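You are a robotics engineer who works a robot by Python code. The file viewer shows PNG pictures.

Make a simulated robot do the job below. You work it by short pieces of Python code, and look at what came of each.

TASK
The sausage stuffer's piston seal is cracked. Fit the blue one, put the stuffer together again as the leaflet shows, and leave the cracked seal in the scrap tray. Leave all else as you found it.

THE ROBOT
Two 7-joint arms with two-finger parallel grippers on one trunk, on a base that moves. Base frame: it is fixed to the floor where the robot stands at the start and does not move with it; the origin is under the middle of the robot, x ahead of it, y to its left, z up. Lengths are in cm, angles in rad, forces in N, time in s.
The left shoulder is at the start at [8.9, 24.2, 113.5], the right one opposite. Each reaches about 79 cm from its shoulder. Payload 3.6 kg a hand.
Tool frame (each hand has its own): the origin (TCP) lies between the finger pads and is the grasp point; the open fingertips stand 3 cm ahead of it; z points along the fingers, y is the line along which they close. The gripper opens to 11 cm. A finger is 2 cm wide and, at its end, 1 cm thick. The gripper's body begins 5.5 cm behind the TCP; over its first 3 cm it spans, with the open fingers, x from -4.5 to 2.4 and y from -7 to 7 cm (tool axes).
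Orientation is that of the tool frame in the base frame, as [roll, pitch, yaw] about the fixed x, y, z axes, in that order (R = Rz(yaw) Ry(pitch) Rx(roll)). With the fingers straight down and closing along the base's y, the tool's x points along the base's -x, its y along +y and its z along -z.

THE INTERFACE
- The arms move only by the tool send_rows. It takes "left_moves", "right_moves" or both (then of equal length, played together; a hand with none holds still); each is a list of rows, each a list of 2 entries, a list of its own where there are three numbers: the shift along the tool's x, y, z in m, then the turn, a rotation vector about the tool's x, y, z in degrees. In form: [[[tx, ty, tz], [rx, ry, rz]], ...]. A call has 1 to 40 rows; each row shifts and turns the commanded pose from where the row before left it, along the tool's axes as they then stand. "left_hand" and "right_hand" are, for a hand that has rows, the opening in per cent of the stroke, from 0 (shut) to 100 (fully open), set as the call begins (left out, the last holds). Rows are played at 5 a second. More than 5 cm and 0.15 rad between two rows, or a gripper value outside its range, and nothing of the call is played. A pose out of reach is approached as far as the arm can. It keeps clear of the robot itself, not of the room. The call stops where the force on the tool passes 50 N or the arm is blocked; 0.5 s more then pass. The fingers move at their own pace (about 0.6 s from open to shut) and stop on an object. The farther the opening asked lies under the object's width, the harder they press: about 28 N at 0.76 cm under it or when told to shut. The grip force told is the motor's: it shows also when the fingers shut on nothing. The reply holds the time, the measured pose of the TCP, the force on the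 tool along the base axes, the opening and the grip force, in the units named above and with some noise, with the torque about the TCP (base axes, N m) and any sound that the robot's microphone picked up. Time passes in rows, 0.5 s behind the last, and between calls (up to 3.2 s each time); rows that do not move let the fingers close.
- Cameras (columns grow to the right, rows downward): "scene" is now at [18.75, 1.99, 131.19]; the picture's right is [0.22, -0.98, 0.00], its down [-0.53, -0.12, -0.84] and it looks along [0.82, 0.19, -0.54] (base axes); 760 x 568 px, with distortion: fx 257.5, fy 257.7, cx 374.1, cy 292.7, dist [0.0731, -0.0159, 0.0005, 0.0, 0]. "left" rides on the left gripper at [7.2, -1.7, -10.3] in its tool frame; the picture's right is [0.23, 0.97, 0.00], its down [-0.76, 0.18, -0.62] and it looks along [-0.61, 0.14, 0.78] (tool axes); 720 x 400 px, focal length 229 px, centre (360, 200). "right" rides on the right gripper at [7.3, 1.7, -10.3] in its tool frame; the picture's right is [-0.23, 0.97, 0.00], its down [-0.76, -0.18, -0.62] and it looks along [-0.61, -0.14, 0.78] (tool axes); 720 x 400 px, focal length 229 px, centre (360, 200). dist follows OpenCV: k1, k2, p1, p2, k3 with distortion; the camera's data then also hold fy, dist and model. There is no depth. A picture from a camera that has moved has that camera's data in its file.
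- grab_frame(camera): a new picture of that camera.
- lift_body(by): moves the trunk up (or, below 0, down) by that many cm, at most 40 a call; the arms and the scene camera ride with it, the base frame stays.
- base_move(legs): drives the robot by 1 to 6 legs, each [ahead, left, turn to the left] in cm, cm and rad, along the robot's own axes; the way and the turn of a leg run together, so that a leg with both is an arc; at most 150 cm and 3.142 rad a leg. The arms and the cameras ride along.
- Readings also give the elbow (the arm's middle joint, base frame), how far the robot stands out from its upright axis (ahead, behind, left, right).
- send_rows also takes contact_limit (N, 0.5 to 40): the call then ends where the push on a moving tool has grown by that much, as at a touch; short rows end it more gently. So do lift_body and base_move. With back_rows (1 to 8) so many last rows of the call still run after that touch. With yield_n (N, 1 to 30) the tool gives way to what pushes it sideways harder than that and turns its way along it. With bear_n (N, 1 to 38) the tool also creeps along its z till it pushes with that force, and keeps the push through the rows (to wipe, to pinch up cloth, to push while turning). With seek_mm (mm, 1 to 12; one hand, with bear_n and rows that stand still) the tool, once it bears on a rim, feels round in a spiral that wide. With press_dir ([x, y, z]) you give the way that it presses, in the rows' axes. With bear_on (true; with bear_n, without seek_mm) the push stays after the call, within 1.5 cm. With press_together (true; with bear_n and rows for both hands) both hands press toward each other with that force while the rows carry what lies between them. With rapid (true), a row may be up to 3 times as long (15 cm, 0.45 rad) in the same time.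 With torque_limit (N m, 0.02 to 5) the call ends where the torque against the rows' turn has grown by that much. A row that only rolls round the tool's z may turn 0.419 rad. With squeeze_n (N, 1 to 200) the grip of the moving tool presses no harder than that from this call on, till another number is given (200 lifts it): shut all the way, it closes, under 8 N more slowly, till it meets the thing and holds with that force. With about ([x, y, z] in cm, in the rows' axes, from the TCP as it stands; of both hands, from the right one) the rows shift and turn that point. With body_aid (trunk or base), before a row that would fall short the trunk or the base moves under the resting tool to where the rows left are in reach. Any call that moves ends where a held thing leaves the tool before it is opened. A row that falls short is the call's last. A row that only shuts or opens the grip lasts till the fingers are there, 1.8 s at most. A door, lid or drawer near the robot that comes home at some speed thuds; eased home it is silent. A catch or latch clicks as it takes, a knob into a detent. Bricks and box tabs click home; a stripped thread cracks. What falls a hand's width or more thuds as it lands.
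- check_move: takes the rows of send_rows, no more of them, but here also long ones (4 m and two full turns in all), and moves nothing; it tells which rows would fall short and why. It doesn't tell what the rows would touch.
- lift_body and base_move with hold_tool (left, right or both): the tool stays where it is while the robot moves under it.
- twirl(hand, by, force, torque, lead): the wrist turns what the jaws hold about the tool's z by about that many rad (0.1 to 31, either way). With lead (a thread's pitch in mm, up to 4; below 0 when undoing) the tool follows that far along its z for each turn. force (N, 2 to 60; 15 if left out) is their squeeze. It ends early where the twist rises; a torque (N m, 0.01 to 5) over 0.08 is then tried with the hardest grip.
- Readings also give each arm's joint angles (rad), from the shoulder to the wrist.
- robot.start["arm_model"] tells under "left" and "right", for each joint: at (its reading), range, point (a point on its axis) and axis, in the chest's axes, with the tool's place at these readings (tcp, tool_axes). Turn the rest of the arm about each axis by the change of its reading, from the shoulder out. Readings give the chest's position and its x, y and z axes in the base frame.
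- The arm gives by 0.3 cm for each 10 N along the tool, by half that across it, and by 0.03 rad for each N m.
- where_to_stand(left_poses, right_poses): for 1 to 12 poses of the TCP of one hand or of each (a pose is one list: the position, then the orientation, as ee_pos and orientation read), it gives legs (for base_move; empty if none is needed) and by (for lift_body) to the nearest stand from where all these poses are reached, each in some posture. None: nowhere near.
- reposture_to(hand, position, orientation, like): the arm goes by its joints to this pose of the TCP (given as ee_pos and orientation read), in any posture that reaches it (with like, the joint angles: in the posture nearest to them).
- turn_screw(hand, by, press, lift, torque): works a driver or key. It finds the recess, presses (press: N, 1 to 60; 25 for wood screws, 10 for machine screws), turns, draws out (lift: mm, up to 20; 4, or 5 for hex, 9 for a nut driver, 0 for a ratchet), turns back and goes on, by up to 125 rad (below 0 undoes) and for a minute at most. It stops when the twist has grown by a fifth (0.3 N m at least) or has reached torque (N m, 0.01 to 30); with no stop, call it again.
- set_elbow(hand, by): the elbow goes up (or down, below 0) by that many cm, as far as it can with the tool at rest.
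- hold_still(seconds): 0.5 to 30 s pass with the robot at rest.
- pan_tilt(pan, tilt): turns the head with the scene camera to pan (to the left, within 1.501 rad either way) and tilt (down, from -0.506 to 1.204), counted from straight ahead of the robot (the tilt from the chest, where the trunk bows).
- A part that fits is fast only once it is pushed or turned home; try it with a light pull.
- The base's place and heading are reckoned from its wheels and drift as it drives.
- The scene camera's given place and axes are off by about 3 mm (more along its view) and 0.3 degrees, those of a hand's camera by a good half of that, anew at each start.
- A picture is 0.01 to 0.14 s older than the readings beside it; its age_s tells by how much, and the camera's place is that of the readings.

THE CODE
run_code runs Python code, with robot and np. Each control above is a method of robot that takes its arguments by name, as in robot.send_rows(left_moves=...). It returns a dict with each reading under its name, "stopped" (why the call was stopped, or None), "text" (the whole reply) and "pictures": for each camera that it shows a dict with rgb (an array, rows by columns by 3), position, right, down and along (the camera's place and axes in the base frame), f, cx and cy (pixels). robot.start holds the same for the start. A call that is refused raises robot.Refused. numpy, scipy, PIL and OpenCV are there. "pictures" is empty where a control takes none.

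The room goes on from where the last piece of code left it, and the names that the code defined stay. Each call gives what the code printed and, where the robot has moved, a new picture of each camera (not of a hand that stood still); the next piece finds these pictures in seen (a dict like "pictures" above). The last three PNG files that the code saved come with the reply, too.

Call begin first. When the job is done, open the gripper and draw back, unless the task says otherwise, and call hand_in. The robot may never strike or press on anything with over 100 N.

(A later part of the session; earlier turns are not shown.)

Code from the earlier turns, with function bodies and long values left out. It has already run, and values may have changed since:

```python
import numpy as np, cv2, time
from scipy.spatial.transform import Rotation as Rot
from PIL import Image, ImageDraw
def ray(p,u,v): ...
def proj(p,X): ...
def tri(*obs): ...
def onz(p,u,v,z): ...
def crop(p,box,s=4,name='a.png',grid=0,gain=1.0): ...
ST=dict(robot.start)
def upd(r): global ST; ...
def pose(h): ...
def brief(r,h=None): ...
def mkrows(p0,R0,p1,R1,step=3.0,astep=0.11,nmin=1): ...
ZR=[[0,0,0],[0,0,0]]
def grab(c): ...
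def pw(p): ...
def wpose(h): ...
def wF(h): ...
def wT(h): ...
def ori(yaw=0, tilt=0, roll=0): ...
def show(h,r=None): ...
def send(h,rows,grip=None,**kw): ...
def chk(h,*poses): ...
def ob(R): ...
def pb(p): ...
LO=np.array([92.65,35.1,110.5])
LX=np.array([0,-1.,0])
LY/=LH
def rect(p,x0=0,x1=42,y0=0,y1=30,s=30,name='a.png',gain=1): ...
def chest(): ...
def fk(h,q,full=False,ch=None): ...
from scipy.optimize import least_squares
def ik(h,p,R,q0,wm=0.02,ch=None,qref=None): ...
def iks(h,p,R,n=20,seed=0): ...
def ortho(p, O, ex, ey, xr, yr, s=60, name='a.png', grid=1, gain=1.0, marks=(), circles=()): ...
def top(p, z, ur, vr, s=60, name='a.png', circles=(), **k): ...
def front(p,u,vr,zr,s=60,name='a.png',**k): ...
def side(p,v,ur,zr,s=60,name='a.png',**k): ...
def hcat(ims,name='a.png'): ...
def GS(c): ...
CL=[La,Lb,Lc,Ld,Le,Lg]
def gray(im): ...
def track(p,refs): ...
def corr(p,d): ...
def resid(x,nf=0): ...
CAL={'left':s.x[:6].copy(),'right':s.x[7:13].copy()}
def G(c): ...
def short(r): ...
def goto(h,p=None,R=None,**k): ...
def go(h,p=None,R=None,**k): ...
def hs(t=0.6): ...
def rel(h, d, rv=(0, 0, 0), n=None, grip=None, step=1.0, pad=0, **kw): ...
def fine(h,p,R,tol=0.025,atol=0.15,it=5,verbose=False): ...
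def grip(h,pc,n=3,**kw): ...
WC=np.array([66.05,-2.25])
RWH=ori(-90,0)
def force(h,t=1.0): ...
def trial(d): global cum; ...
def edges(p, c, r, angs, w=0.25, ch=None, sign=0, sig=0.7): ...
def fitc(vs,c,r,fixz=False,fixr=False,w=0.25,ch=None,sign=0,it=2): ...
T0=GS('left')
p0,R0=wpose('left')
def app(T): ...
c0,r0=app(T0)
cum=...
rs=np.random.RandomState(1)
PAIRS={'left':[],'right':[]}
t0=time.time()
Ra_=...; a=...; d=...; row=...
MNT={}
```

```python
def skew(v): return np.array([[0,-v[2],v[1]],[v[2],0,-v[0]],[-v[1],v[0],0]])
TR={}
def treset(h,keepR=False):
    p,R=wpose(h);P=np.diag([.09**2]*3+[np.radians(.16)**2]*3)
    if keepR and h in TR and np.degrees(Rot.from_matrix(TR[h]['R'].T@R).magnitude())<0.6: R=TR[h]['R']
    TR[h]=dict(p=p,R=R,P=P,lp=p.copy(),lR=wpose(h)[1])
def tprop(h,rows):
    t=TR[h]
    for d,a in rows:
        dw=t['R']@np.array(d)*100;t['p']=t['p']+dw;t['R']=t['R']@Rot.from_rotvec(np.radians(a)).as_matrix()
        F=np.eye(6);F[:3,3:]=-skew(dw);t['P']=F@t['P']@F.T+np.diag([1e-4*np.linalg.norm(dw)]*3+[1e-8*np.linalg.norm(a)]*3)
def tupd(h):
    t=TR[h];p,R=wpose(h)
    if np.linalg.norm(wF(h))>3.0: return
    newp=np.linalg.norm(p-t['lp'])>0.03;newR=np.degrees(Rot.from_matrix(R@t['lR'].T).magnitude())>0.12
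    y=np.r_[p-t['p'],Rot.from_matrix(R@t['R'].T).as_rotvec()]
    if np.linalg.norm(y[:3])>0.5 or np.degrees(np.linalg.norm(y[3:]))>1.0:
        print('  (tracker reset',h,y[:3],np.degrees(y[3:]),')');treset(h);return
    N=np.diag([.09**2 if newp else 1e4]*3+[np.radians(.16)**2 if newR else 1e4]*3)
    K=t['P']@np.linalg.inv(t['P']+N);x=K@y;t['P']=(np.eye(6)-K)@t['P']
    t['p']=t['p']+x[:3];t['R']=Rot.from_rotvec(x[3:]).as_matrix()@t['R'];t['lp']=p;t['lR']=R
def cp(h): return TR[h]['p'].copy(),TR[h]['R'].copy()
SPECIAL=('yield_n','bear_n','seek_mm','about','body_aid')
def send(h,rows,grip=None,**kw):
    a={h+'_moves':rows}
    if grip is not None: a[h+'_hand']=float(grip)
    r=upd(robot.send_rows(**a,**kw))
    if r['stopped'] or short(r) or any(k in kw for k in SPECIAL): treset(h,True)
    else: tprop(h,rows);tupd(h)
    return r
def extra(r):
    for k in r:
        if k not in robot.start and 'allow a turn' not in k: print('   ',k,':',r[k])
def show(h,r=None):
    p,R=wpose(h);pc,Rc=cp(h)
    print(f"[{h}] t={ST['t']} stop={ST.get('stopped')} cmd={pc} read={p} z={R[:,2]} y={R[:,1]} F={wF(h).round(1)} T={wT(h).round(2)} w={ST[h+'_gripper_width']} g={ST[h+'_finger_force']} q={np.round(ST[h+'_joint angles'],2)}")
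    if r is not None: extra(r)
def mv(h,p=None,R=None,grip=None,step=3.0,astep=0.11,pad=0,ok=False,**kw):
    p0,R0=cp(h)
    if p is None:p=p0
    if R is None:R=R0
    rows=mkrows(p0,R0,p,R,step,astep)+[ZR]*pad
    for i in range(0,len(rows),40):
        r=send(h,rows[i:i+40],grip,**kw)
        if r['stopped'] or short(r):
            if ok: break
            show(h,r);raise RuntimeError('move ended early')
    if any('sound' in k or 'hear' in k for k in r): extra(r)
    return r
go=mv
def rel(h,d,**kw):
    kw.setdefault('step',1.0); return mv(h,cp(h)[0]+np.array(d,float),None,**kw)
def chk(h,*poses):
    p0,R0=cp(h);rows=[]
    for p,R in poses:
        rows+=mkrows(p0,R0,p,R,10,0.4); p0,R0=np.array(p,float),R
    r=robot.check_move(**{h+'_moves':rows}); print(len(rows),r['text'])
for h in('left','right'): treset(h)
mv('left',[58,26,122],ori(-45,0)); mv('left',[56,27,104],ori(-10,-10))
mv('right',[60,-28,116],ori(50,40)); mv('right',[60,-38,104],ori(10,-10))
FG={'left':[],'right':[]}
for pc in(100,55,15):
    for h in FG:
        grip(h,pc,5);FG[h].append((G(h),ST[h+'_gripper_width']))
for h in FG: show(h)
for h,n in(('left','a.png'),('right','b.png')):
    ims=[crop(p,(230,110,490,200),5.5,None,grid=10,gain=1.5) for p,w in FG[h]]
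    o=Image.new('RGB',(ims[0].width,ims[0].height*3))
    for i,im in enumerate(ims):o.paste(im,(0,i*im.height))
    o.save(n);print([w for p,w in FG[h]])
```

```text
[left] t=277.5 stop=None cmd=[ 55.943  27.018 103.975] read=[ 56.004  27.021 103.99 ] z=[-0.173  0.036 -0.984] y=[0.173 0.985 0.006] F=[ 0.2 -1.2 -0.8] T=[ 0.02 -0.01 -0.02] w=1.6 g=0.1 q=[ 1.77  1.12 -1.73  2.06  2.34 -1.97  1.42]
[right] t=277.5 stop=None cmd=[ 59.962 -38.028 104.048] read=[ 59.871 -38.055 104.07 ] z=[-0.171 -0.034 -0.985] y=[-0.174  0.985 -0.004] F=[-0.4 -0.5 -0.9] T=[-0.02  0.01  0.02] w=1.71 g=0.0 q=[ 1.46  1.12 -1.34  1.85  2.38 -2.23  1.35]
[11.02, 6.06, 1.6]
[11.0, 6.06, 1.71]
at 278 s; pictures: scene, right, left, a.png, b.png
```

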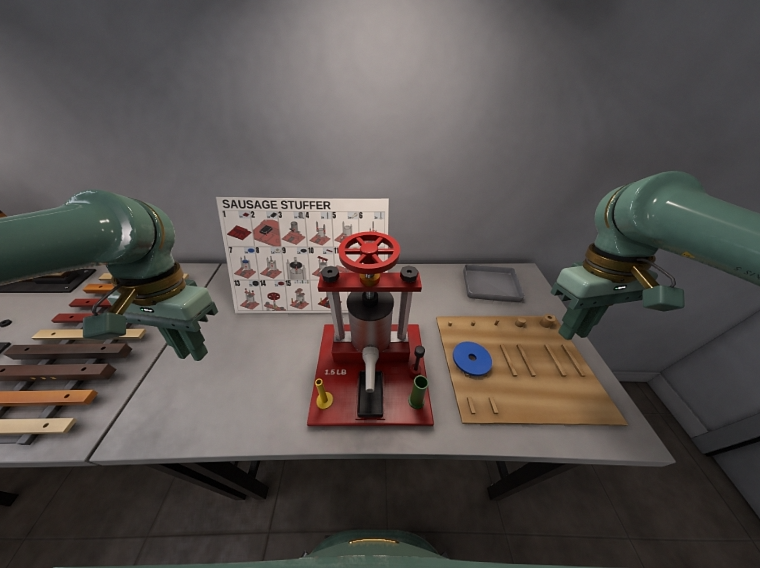

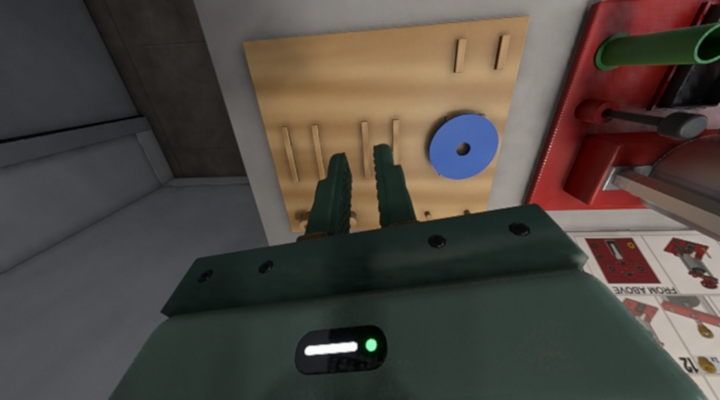

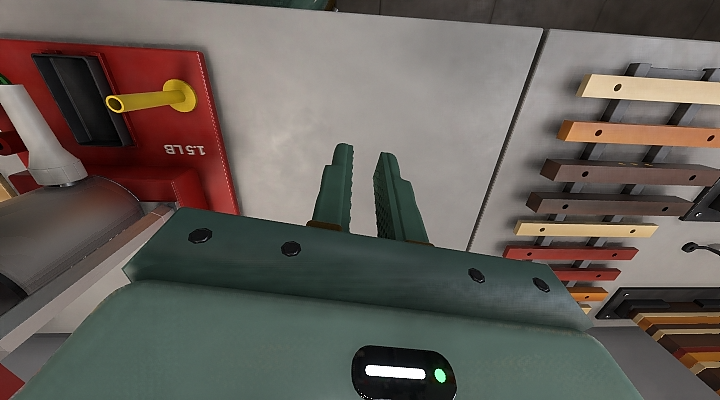

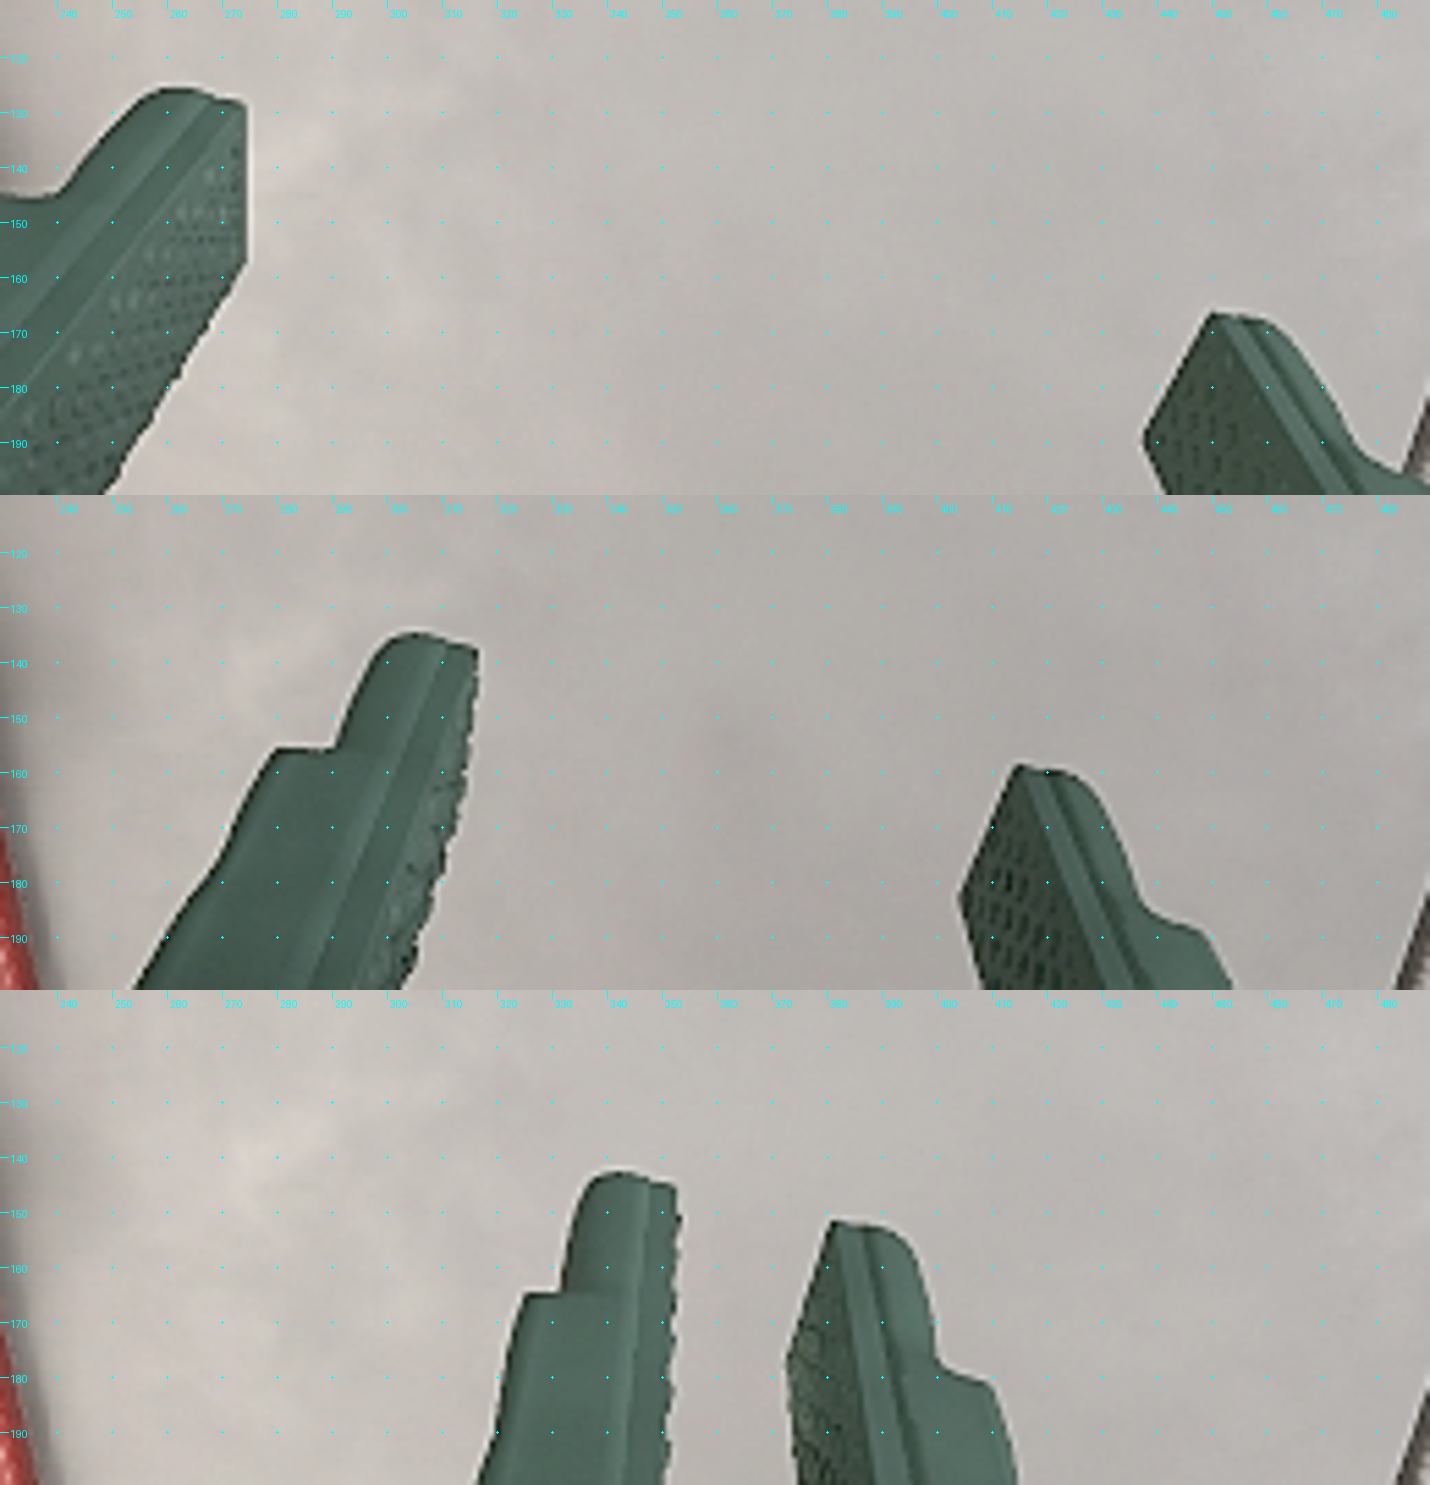

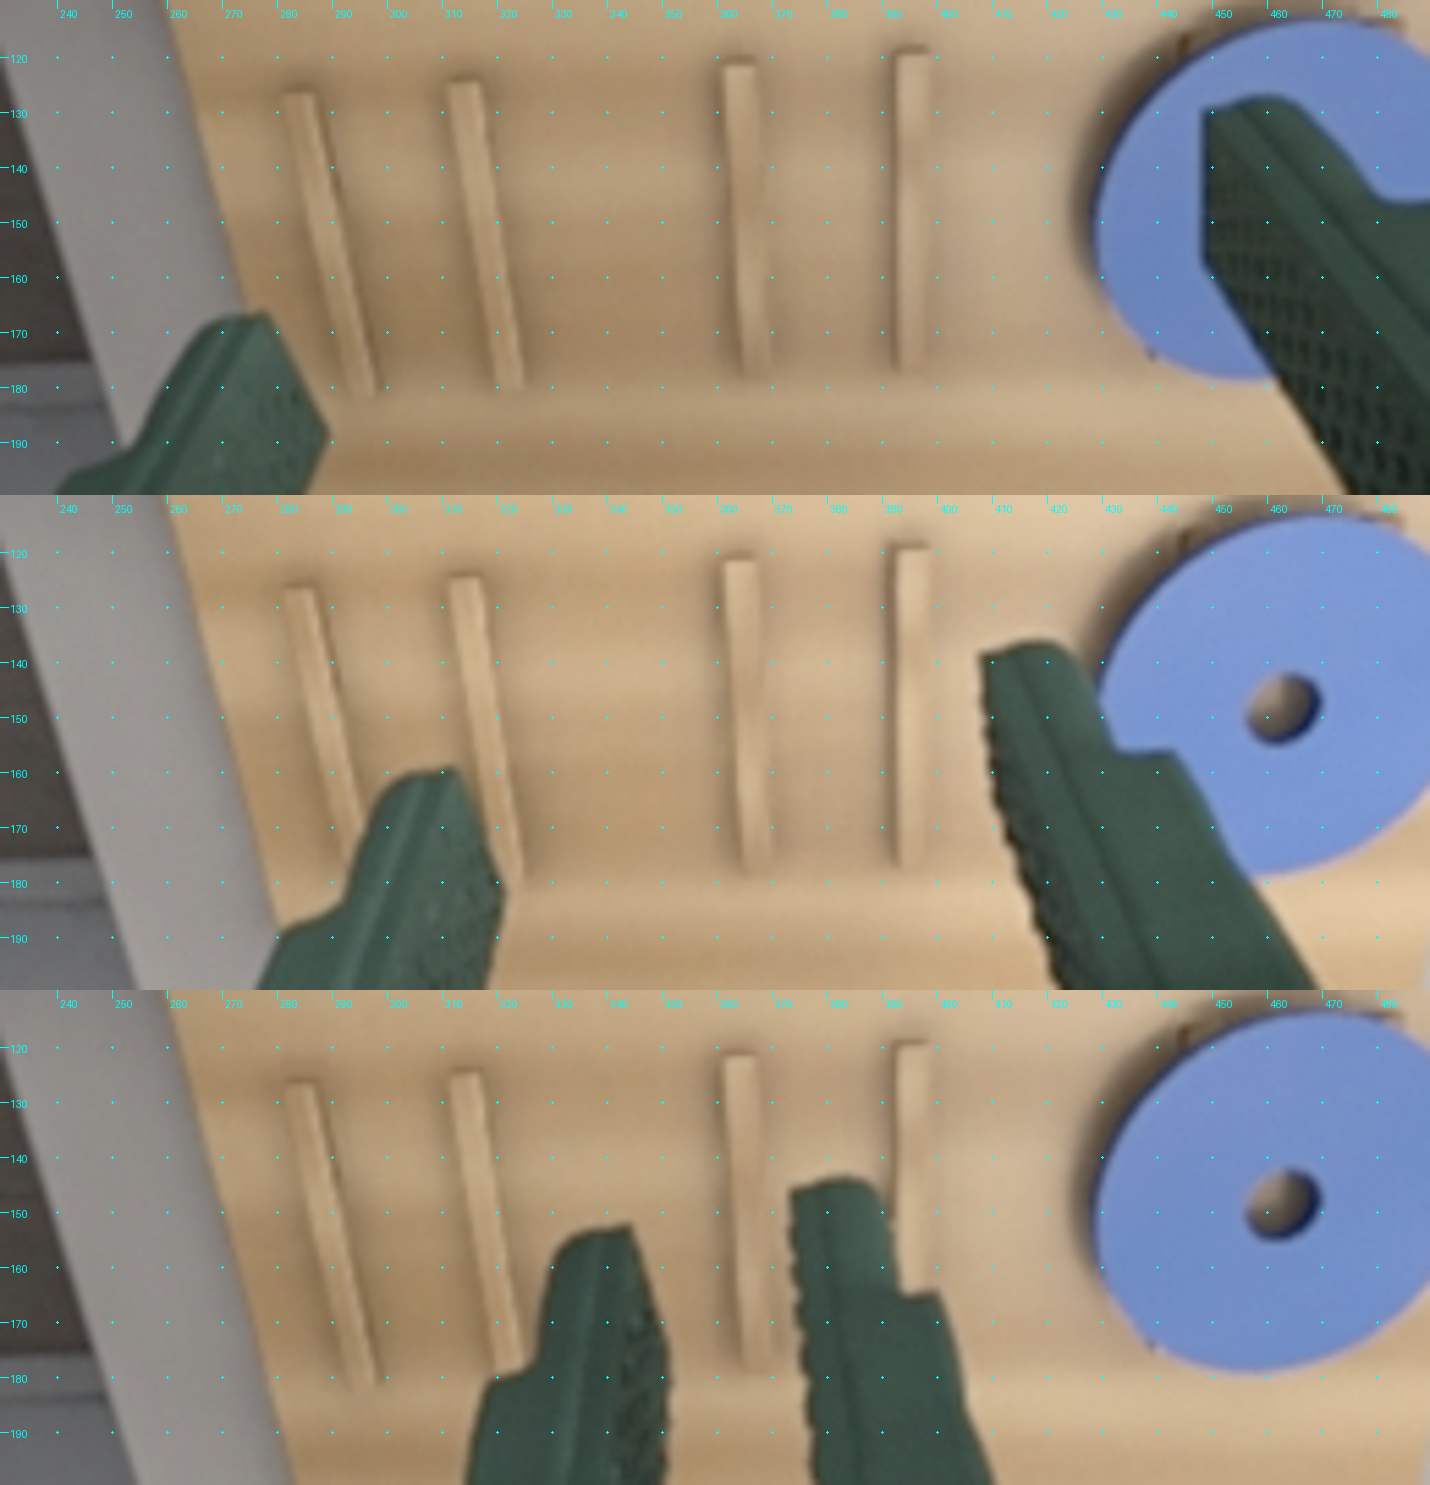

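```python
FO={'left':[(11.02,-1,1,274.4,128.2),(11.02,-1,-1,274.6,156.8),(11.02,1,1,449.9,166.4),(11.02,1,-1,437.0,189.5),(6.06,-1,1,316.6,137.7),(6.06,1,1,414.4,158.4),(6.06,1,-1,403.5,183.1),(1.6,-1,1,352.6,145.0),(1.6,1,1,380.8,151.3),(1.6,1,-1,372.2,176.8)],
'right':[(11,-1,1,278.0,166.4),(11,-1,-1,289.5,188.6),(11,1,1,448.0,129.5),(11,1,-1,448.0,157.1),(6.06,-1,1,312.6,158.8),(6.06,-1,-1,321.5,182.2),(6.06,1,1,407.3,138.4),(1.71,-1,1,344.6,151.9),(1.71,-1,-1,351.5,176.8),(1.71,1,1,373.1,145.9)]}
TC={}
for h in FO:
    t,M=MNT[h];c=corr(dict(position=t,right=M[:,0],down=M[:,1],along=M[:,2],f=228.6,cx=360.,cy=200.),CAL[h]);TC[h]=c
    def f(x):
        X=np.array([[x[0]+sx*x[3],x[1]+sy*(w+x[4])/2,x[2]] for w,sy,sx,u,v in FO[h]])
        return (proj(c,X)-np.array([o[3:] for o in FO[h]])).ravel()
    s=least_squares(f,[0,0,3,1,0]);print(h,'cam in tool',c['position'],'tip centre',s.x[:3],'halfwidth',s.x[3],'gap',s.x[4],'rms',np.sqrt(np.mean(s.fun**2)))
```

```text
left cam in tool [  7.036  -1.97  -10.052] tip centre [-0.038 -0.011  3.024] halfwidth 0.9692422857856225 gap 0.1911101344847492 rms 0.2502967858113625
right cam in tool [  7.265   1.769 -10.576] tip centre [-0.152  0.188  2.856] halfwidth 0.9618853322651104 gap 0.17383760363100467 rms 0.4496887529944312
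at 278 s; pictures: none, as the robot has not moved
```

```python
TC['left']['position']=TC['left']['position']-np.array([-0.038,-0.011,0.024])
TC['right']['position']=TC['right']['position']-np.array([-0.152,0.188,-0.144])
LOG=[]
def GT(h,wait=0.5):
    if wait: hs(wait)
    q=pw(grab(h));Rc=np.stack([q['right'],q['down'],q['along']],1);Rt=Rc@MNT[h][1].T
    p=cp(h)[0];c=TC[h];o=dict(q)
    o['position']=p+Rt@c['position']
    for k in('right','down','along'): o[k]=Rt@c[k]
    o['cx'],o['cy']=c['cx'],c['cy'];o['tool']=(p,Rt);o['h']=h
    o['alt']=corr(q,CAL[h])['position']
    LOG.append((h,o['alt']-o['position'],wpose(h)[0]-p,p,Rt))
    return o
def intool(P):
    q=dict(TC[P['h']]);q['rgb']=P['rgb'];return q
mv('left',[58,26,122],ori(-45,0),grip=100)
mv('right',[60,-28,116],ori(50,40),grip=100);mv('right',[60,-19,114],ori(65,62))
mv('left',[*WC,124],RWH);T5=GT('left')
mv('left',[*WC,120],RWH);T6=GT('left')
for T in(T5,T6): print(fitc([(T,np.r_[150:400:4])],[*WC,115.4],4.91,fixz=True,ch=(1,-.5,-.5),sign=-1,w=0.4,it=3),LOG[-1][1:3])
print(fitc([(T,np.r_[150:400:4]) for T in(T5,T6)],[*WC,115.4],4.91,ch=(1,-.5,-.5),sign=-1,w=0.4,it=3))
show('left')
```

```text
(array([ 65.997,  -2.309, 115.4  ]), 4.97, 0.009, 60) (array([-0.05 , -0.036,  0.161]), array([-0.069, -0.045, -0.03 ]))
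(array([ 66.048,  -2.201, 115.4  ]), 4.89, 0.011, 62) (array([-0.05 , -0.036,  0.161]), array([-0.069, -0.045, -0.03 ]))
(array([ 66.143,  -2.691, 114.433]), 5.204, 0.026, 120)
[left] t=288.9 stop=None cmd=[ 66.013  -2.276 119.97 ] read=[ 65.944  -2.321 119.94 ] z=[ 0.001  0.001 -1.   ] y=[1.    0.003 0.001] F=[ 0.3  0.6 -0.7] T=[0.03 0.03 0.02] w=11.03 g=0.0 q=[ 1.87  0.15 -1.35  1.34  2.59 -2.36  0.55]
at 289 s; pictures: scene, right, left
```

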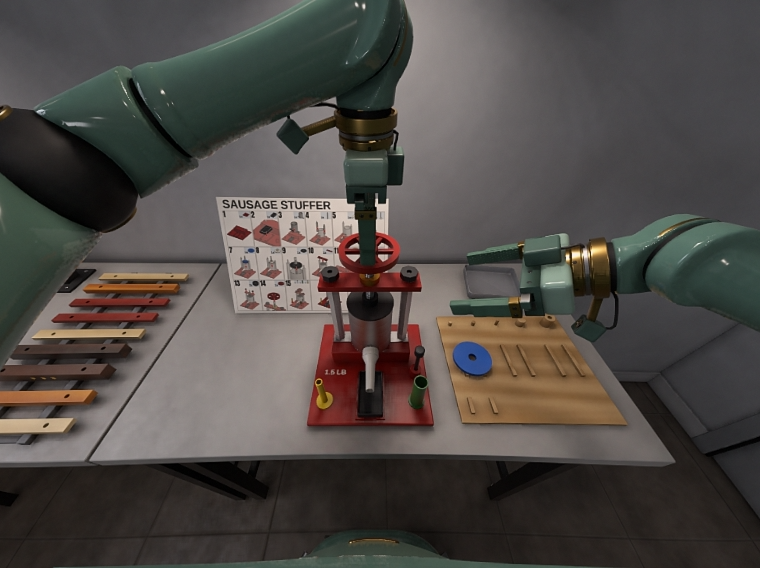

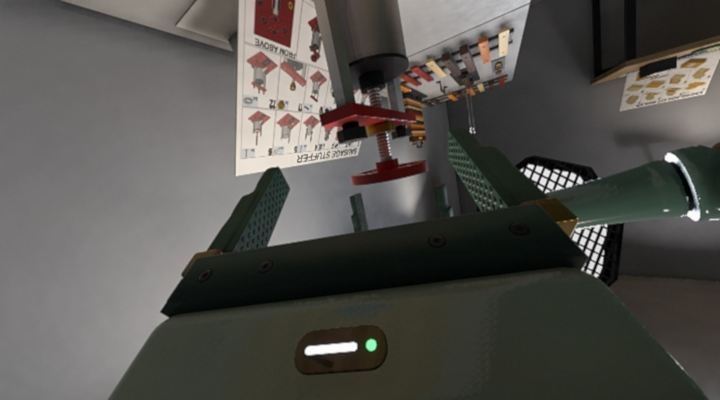

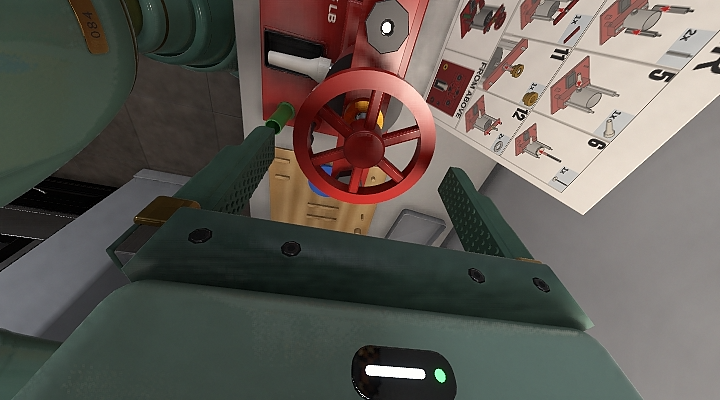

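```python
WC=np.array([66.05,-2.35])
r=mv('left',[*WC,116.2],RWH,step=1,contact_limit=5,ok=True);show('left',r)
F0=force('left');print('F0',F0)
r=grip('left',80,8,squeeze_n=20);show('left',r);print(force('left')-F0)
TW0=GT('left');WGRASP=cp('left')
r=rel('left',[0,0,0.8],step=0.2,contact_limit=10,ok=True);show('left',r);print(force('left')-F0)
Q=GT('right');side(Q,-2.3,(58,74),(105,120),60,'a.png',gain=1.4)
```

```text
[left] t=290.9 stop=None cmd=[ 66.058  -2.385 116.221] read=[ 66.064  -2.489 116.28 ] z=[ 0.001  0.001 -1.   ] y=[1.    0.003 0.001] F=[-1.  -0.1 -1. ] T=[0.04 0.02 0.  ] w=11.03 g=0.1 q=[ 1.78  0.16 -1.35  1.4   2.48 -2.3   0.53]
F0 [0.106 0.199 0.14 ]
[left] t=294.1 stop=None cmd=[ 66.066  -2.418 116.226] read=[ 66.09   -2.547 116.25 ] z=[-0.002  0.002 -1.   ] y=[ 1.     0.003 -0.002] F=[0.9 0.5 0.6] T=[-0.08 -0.12  0.  ] w=9.97 g=17.0 q=[ 1.78  0.16 -1.35  1.39  2.48 -2.3   0.53]
    left_mean force : [-0.06, 0.25, -0.02]
    right_mean force : [-0.1, -0.09, -0.04]
[ 0.113  0.602 -0.03 ]
[left] t=296.9 stop=None cmd=[ 66.066  -2.418 117.026] read=[ 66.216  -2.426 117.27 ] z=[-0.006  0.002 -1.   ] y=[ 1.     0.    -0.006] F=[ 0.   0.  -5.2] T=[0.01 0.02 0.02] w=9.97 g=17.0 q=[ 1.8   0.16 -1.35  1.38  2.51 -2.31  0.53]
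[-0.345 -0.351 -6.53 ]
at 299 s; pictures: scene, left, a.png
```

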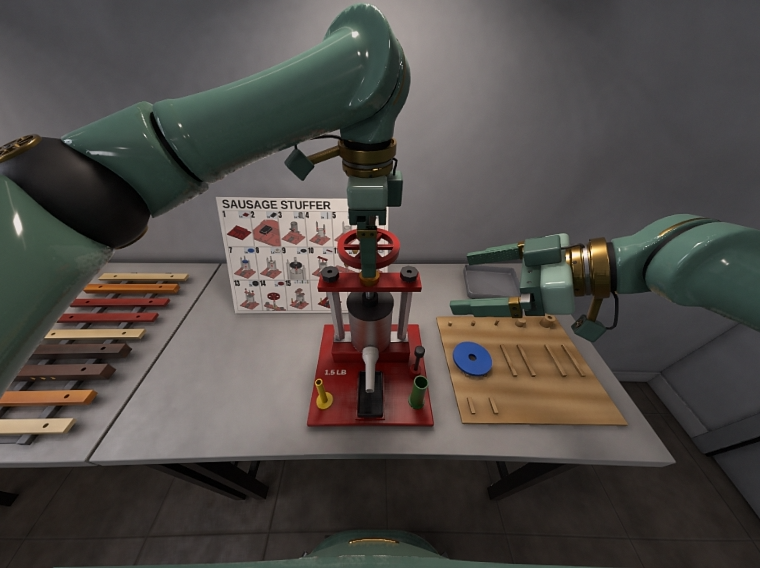

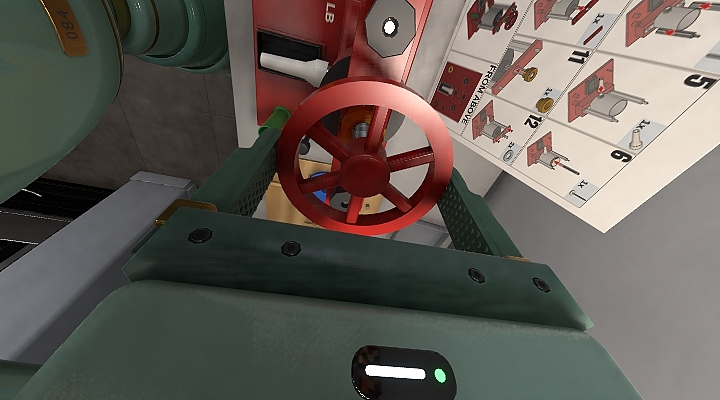

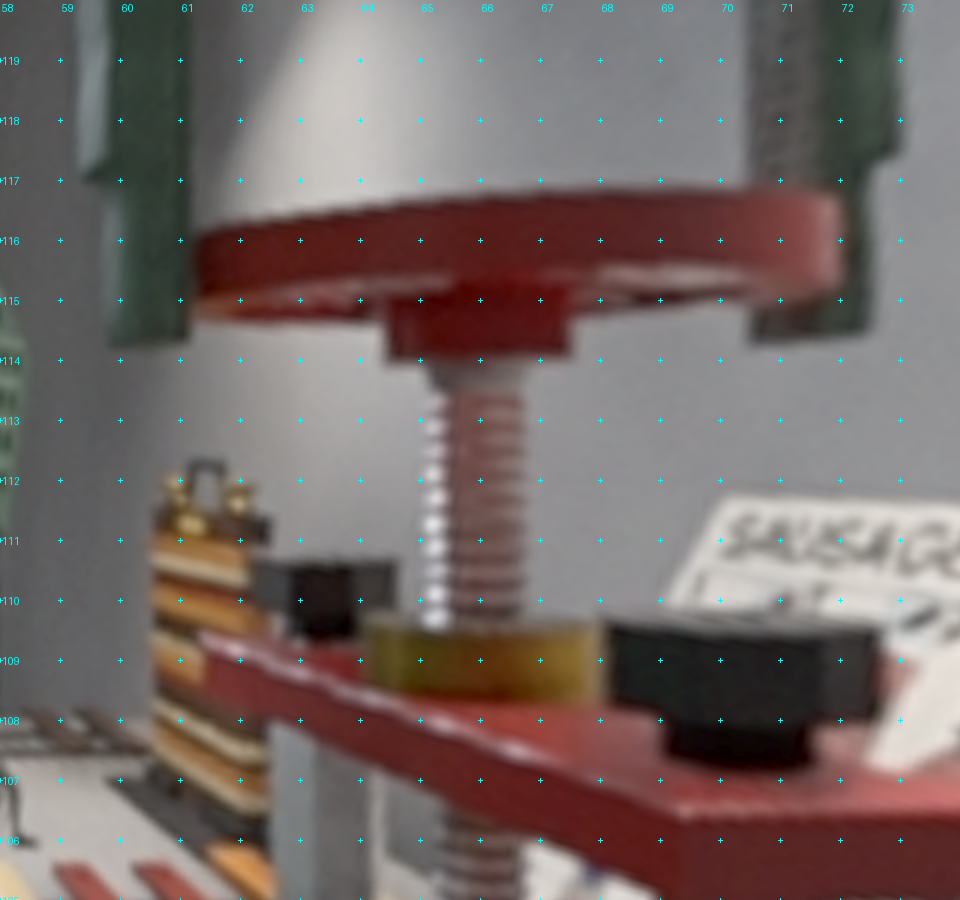

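```python
r=mv('left',WGRASP[0],None,step=0.2,contact_limit=12,ok=True);show('left',r);print(force('left')-F0)
def best(x0,x1,y0,y1,s,n=4):
    out=[]
    for p in CL:
        c=LO+(x0+x1)/2*LX+(y0+y1)/2*LY;q=corr(p,CAL['left'])
        uv=proj(q,[c,c+LX,c+LY]);a=abs(np.cross(uv[1]-uv[0],uv[2]-uv[0]))
        if 10<uv[0,0]<710 and 10<uv[0,1]<200: out.append((a,q))
    out.sort(key=lambda o:-o[0]);print([round(np.sqrt(a),1) for a,q in out[:n]])
    return [Image.fromarray(rect(q,x0,x1,y0,y1,s,None)) for a,q in out[:n]]
hcat(best(7,14,20.5,29.5,60,3),'a.png');hcat(best(14,21,11.5,20.5,60,3),'b.png');hcat(best(27.5,41.5,11.5,20.5,50,2),'c.png')
```

```text
[left] t=299.8 stop=None cmd=[ 66.066  -2.418 116.226] read=[ 66.156  -2.379 116.4  ] z=[-0.006  0.002 -1.   ] y=[ 1.     0.    -0.006] F=[ 0.4 -0.4 -6.2] T=[-0.02 -0.05  0.01] w=9.97 g=16.9 q=[ 1.78  0.16 -1.35  1.39  2.48 -2.3   0.53]
[-0.08  -0.331 -6.58 ]
[np.float64(11.6), np.float64(10.2), np.float64(9.9)]
[np.float64(13.3), np.float64(10.3), np.float64(9.1)]
[np.float64(12.2), np.float64(9.0)]
at 301 s; pictures: scene, left, a.png, b.png, c.png
```

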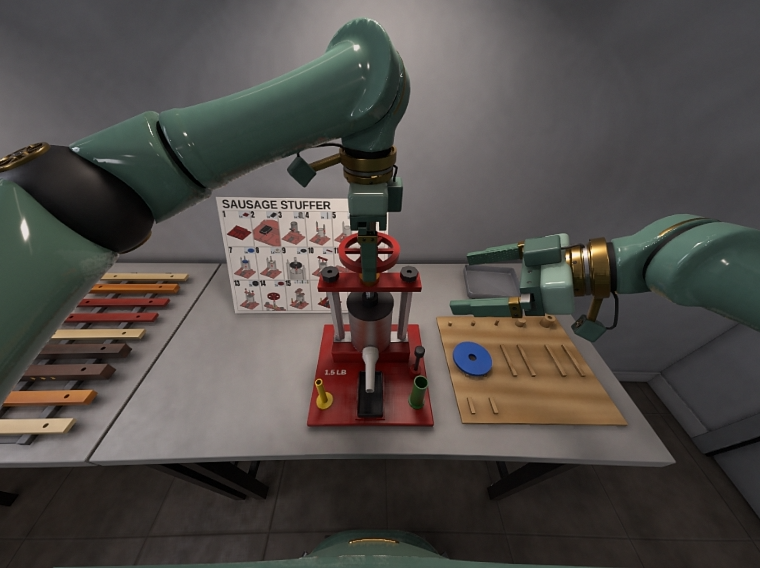

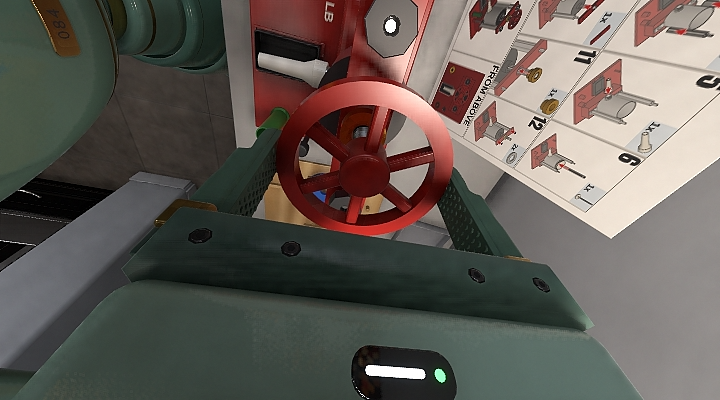

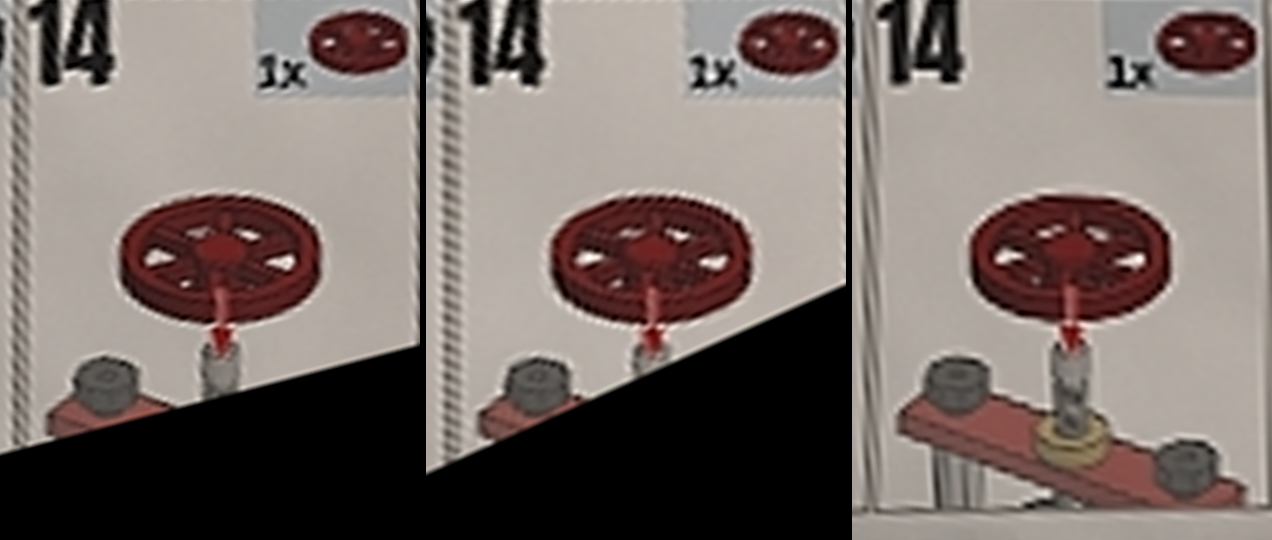

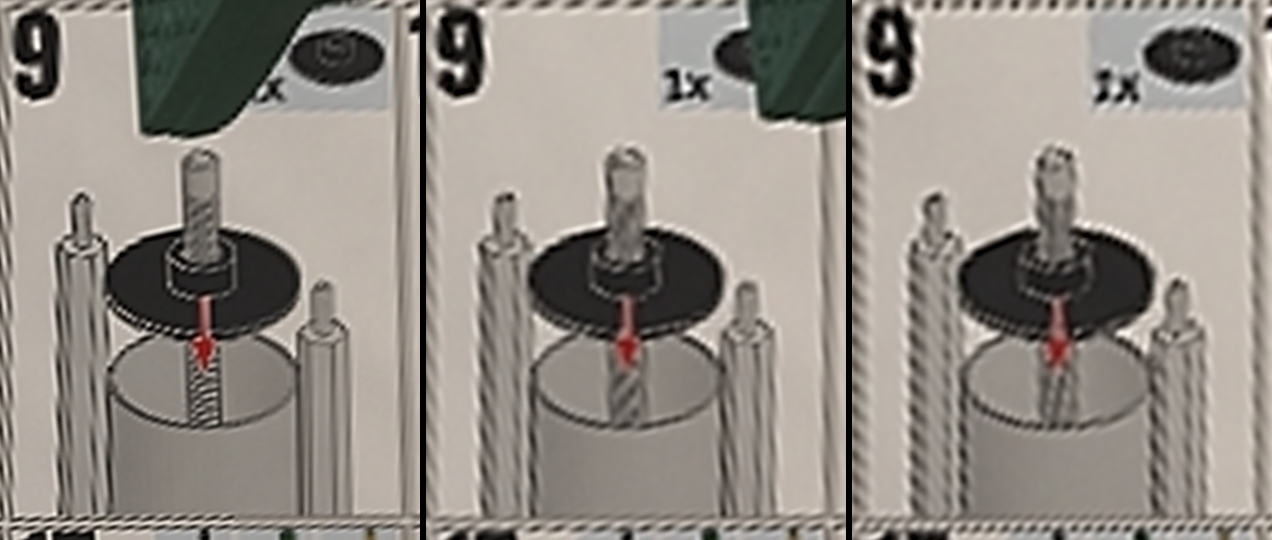

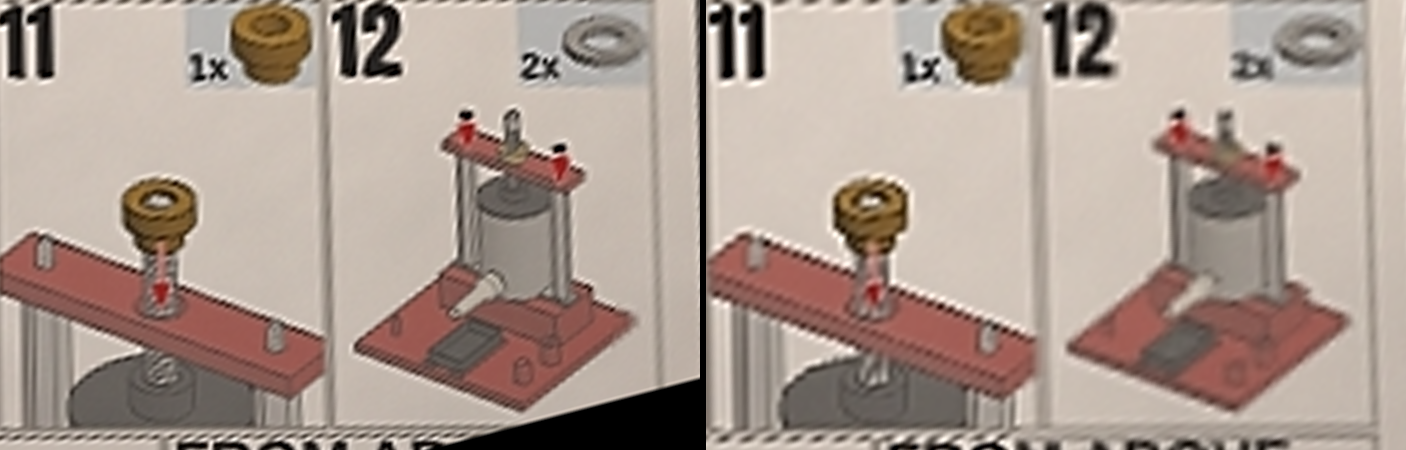

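```python
r=rel('left',[0,0,-0.25],step=0.1,contact_limit=8,ok=True);show('left',r);print(force('left')-F0)
AX=np.array([66.05,-2.35])
RH=ori(35,90);dH=RH[:,2]
PH=np.r_[AX,111.25]-1.3*dH
chk('right',([57,-16,112],ori(50,80)),(PH-8*dH,RH),(PH,RH))
mv('right',[57,-16,112],ori(50,80),grip=35)
mv('right',PH-7*dH,RH)
Q=GT('right');show('right')
im=ortho(Q,np.r_[AX,0],-RH[:,1],[0,0,1],(-8,8),(103,119),55,'a.png',gain=1.4)
```

```text
[left] t=301.6 stop=None cmd=[ 66.074  -2.416 116.049] read=[ 66.107  -2.407 116.37 ] z=[-0.001  0.003 -1.   ] y=[ 1.     0.001 -0.001] F=[-0.4  0.8  1.1] T=[-0.02 -0.09 -0.02] w=9.97 g=16.7 q=[ 1.78  0.16 -1.35  1.39  2.48 -2.3   0.53]
[0.579 0.713 1.29 ]
4 right hand would fall short: row 2, 3 (row 2: joint 4 at its end (1 is at the shoulder); short by 0.8 cm and 0.07 rad; another posture of the arm reaches the last pose; with body_aid the robot looks for a place from which the rows are in reach)
[right] t=303.8 stop=None cmd=[ 57.656 -16.476 112.34 ] read=[ 57.656 -16.476 112.34 ] z=[ 0.598  0.77  -0.223] y=[-0.79   0.613 -0.004] F=[-0.2 -0.6 -0.3] T=[-0.04 -0.02 -0.04] w=3.85 g=0.2 q=[ 0.54  1.19 -0.67  2.51  0.85 -0.5   0.61]
    right hand out of reach, approached as far as the arm can : row 4 (row 4: joint 4 at its end (1 is at the shoulder); short by 0.9 cm and 0.07 rad)
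Traceback (most recent call last):
  File "code34", line 7, in <module>
    mv('right',[57,-16,112],ori(50,80),grip=35)
    ~~^^^^^^^^^^^^^^^^^^^^^^^^^^^^^^^^^^^^^^^^^
  File "code29", line 48, in mv
    show(h,r);raise RuntimeError('move ended early')
              ^^^^^^^^^^^^^^^^^^^^^^^^^^^^^^^^^^^^^^
RuntimeError: move ended early
at 304 s; pictures: scene, right
```

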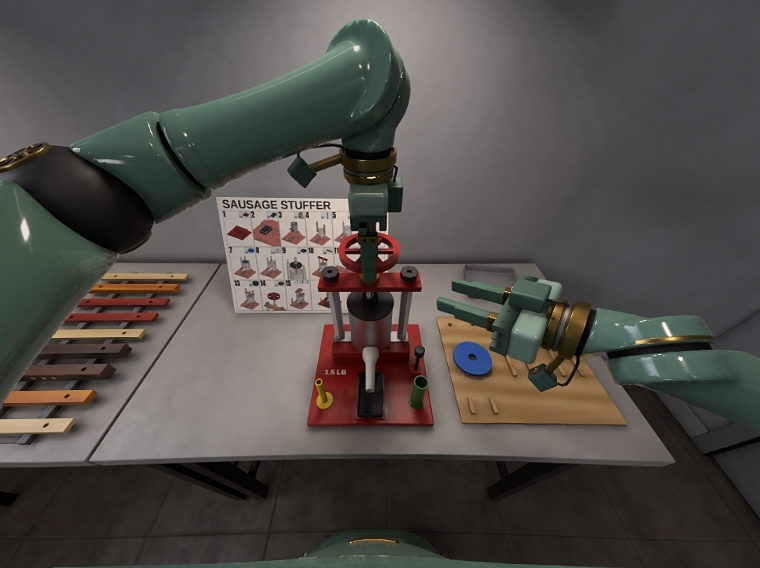

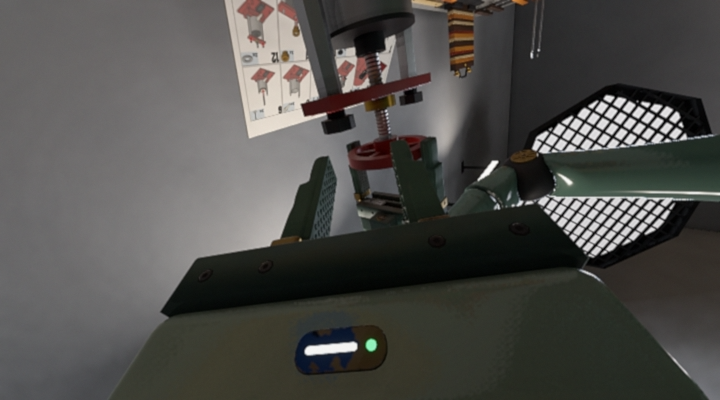

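```python
def chk(h,*poses,verbose=True):
    p0,R0=cp(h);rows=[]
    for p,R in poses:
        rows+=mkrows(p0,R0,p,R,5,0.2); p0,R0=np.array(p,float),R
    r=robot.check_move(**{h+'_moves':rows[:40]}); ok='every row is in reach' in r['text']
    if not ok or verbose: print(len(rows),r['text'])
    return ok
def path(h,*poses,**kw):
    if not chk(h,*poses,verbose=False): raise RuntimeError('path not in reach')
    for p,R in poses: r=mv(h,p,R,**kw)
    return r
path('right',([58.5,-11.5,112],ori(46,82)),([59.5,-7.5,111.5],ori(37,88)),(PH-5*dH,RH),grip=28,step=1.5,contact_limit=6)
Q=GT('right');show('right')
im=ortho(Q,np.r_[AX,0],-RH[:,1],[0,0,1],(-8,8),(103,119),55,'a.png',gain=1.4)
```

```text
4 right hand would fall short: row 1, 2, 3 (row 1: joint 4 at its end (1 is at the shoulder); short by 1.7 cm and 0.052 rad; another posture of the arm reaches the last pose; with body_aid the robot looks for a place from which the rows are in reach)
Traceback (most recent call last):
  File "code35", line 13, in <module>
    path('right',([58.5,-11.5,112],ori(46,82)),([59.5,-7.5,111.5],ori(37,88)),(PH-5*dH,RH),grip=28,step=1.5,contact_limit=6)
    ~~~~^^^^^^^^^^^^^^^^^^^^^^^^^^^^^^^^^^^^^^^^^^^^^^^^^^^^^^^^^^^^^^^^^^^^^^^^^^^^^^^^^^^^^^^^^^^^^^^^^^^^^^^^^^^^^^^^^^^^
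  File "code35", line 10, in path
    if not chk(h,*poses,verbose=False): raise RuntimeError('path not in reach')
                                        ^^^^^^^^^^^^^^^^^^^^^^^^^^^^^^^^^^^^^^^
RuntimeError: path not in reach
at 304 s; pictures: scene
```

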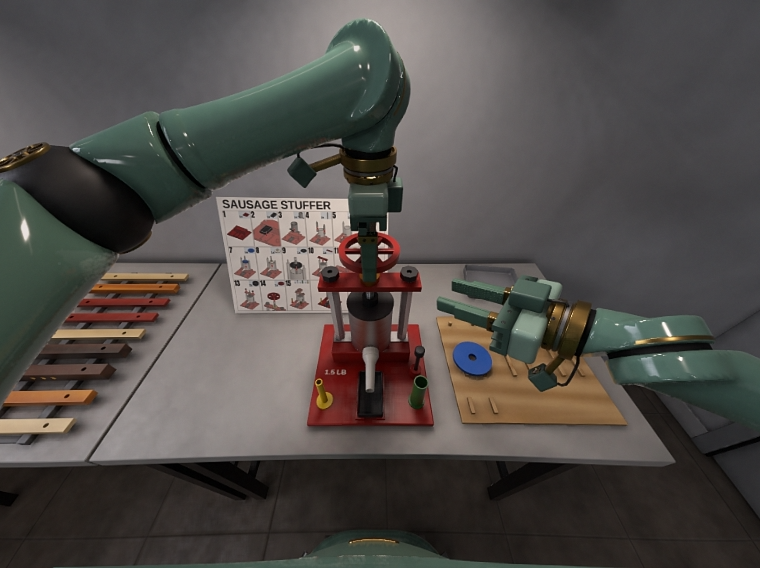

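```python
grip('left',100,5);rel('left',[0,0,5],step=2)
mv('right',[59,-18,112],ori(55,70))
r=upd(robot.lift_body(by=8));print(r['stopped'],chest()[0])
for h in('left','right'): treset(h);show(h)
path('right',([58,-14,113],ori(48,80)),([59.5,-7.5,111.5],ori(37,88)),(PH-5*dH,RH),grip=28,step=1.5,contact_limit=6)
Q=GT('right');show('right')
im=ortho(Q,np.r_[AX,0],-RH[:,1],[0,0,1],(-8,8),(103,119),55,'a.png',gain=1.4)
```

```text
None [ 20.     -3.065 131.88 ]
[left] t=309.4 stop=None cmd=[ 66.113  -2.388 129.04 ] read=[ 66.113  -2.388 129.04 ] z=[ 0.003  0.003 -1.   ] y=[1.    0.001 0.003] F=[-0.3 -0.2  0.7] T=[ 0.    0.   -0.02] w=11.02 g=0.1 q=[ 1.98  0.12 -1.58  1.22  2.63 -2.14  0.3 ]
[right] t=309.4 stop=None cmd=[ 59.074 -18.077 119.72 ] read=[ 59.074 -18.077 119.72 ] z=[ 0.534  0.774 -0.342] y=[-0.822  0.569  0.004] F=[ 0.3 -0.1 -0.2] T=[-0.01  0.01  0.04] w=3.85 g=0.1 q=[ 0.77  1.23 -0.84  2.37  1.34 -0.54  0.27]
[right] t=318.1 stop=None cmd=[ 60.886  -5.974 111.259] read=[ 60.892  -6.009 111.29 ] z=[ 0.82   0.573 -0.   ] y=[-0.573  0.82  -0.002] F=[-0.8 -0.4 -0.4] T=[-0.02  0.01  0.01] w=3.08 g=0.1 q=[ 0.09  0.32 -0.63  2.19  0.07 -0.53  0.47]
at 318 s; pictures: scene, right, left, a.png
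```

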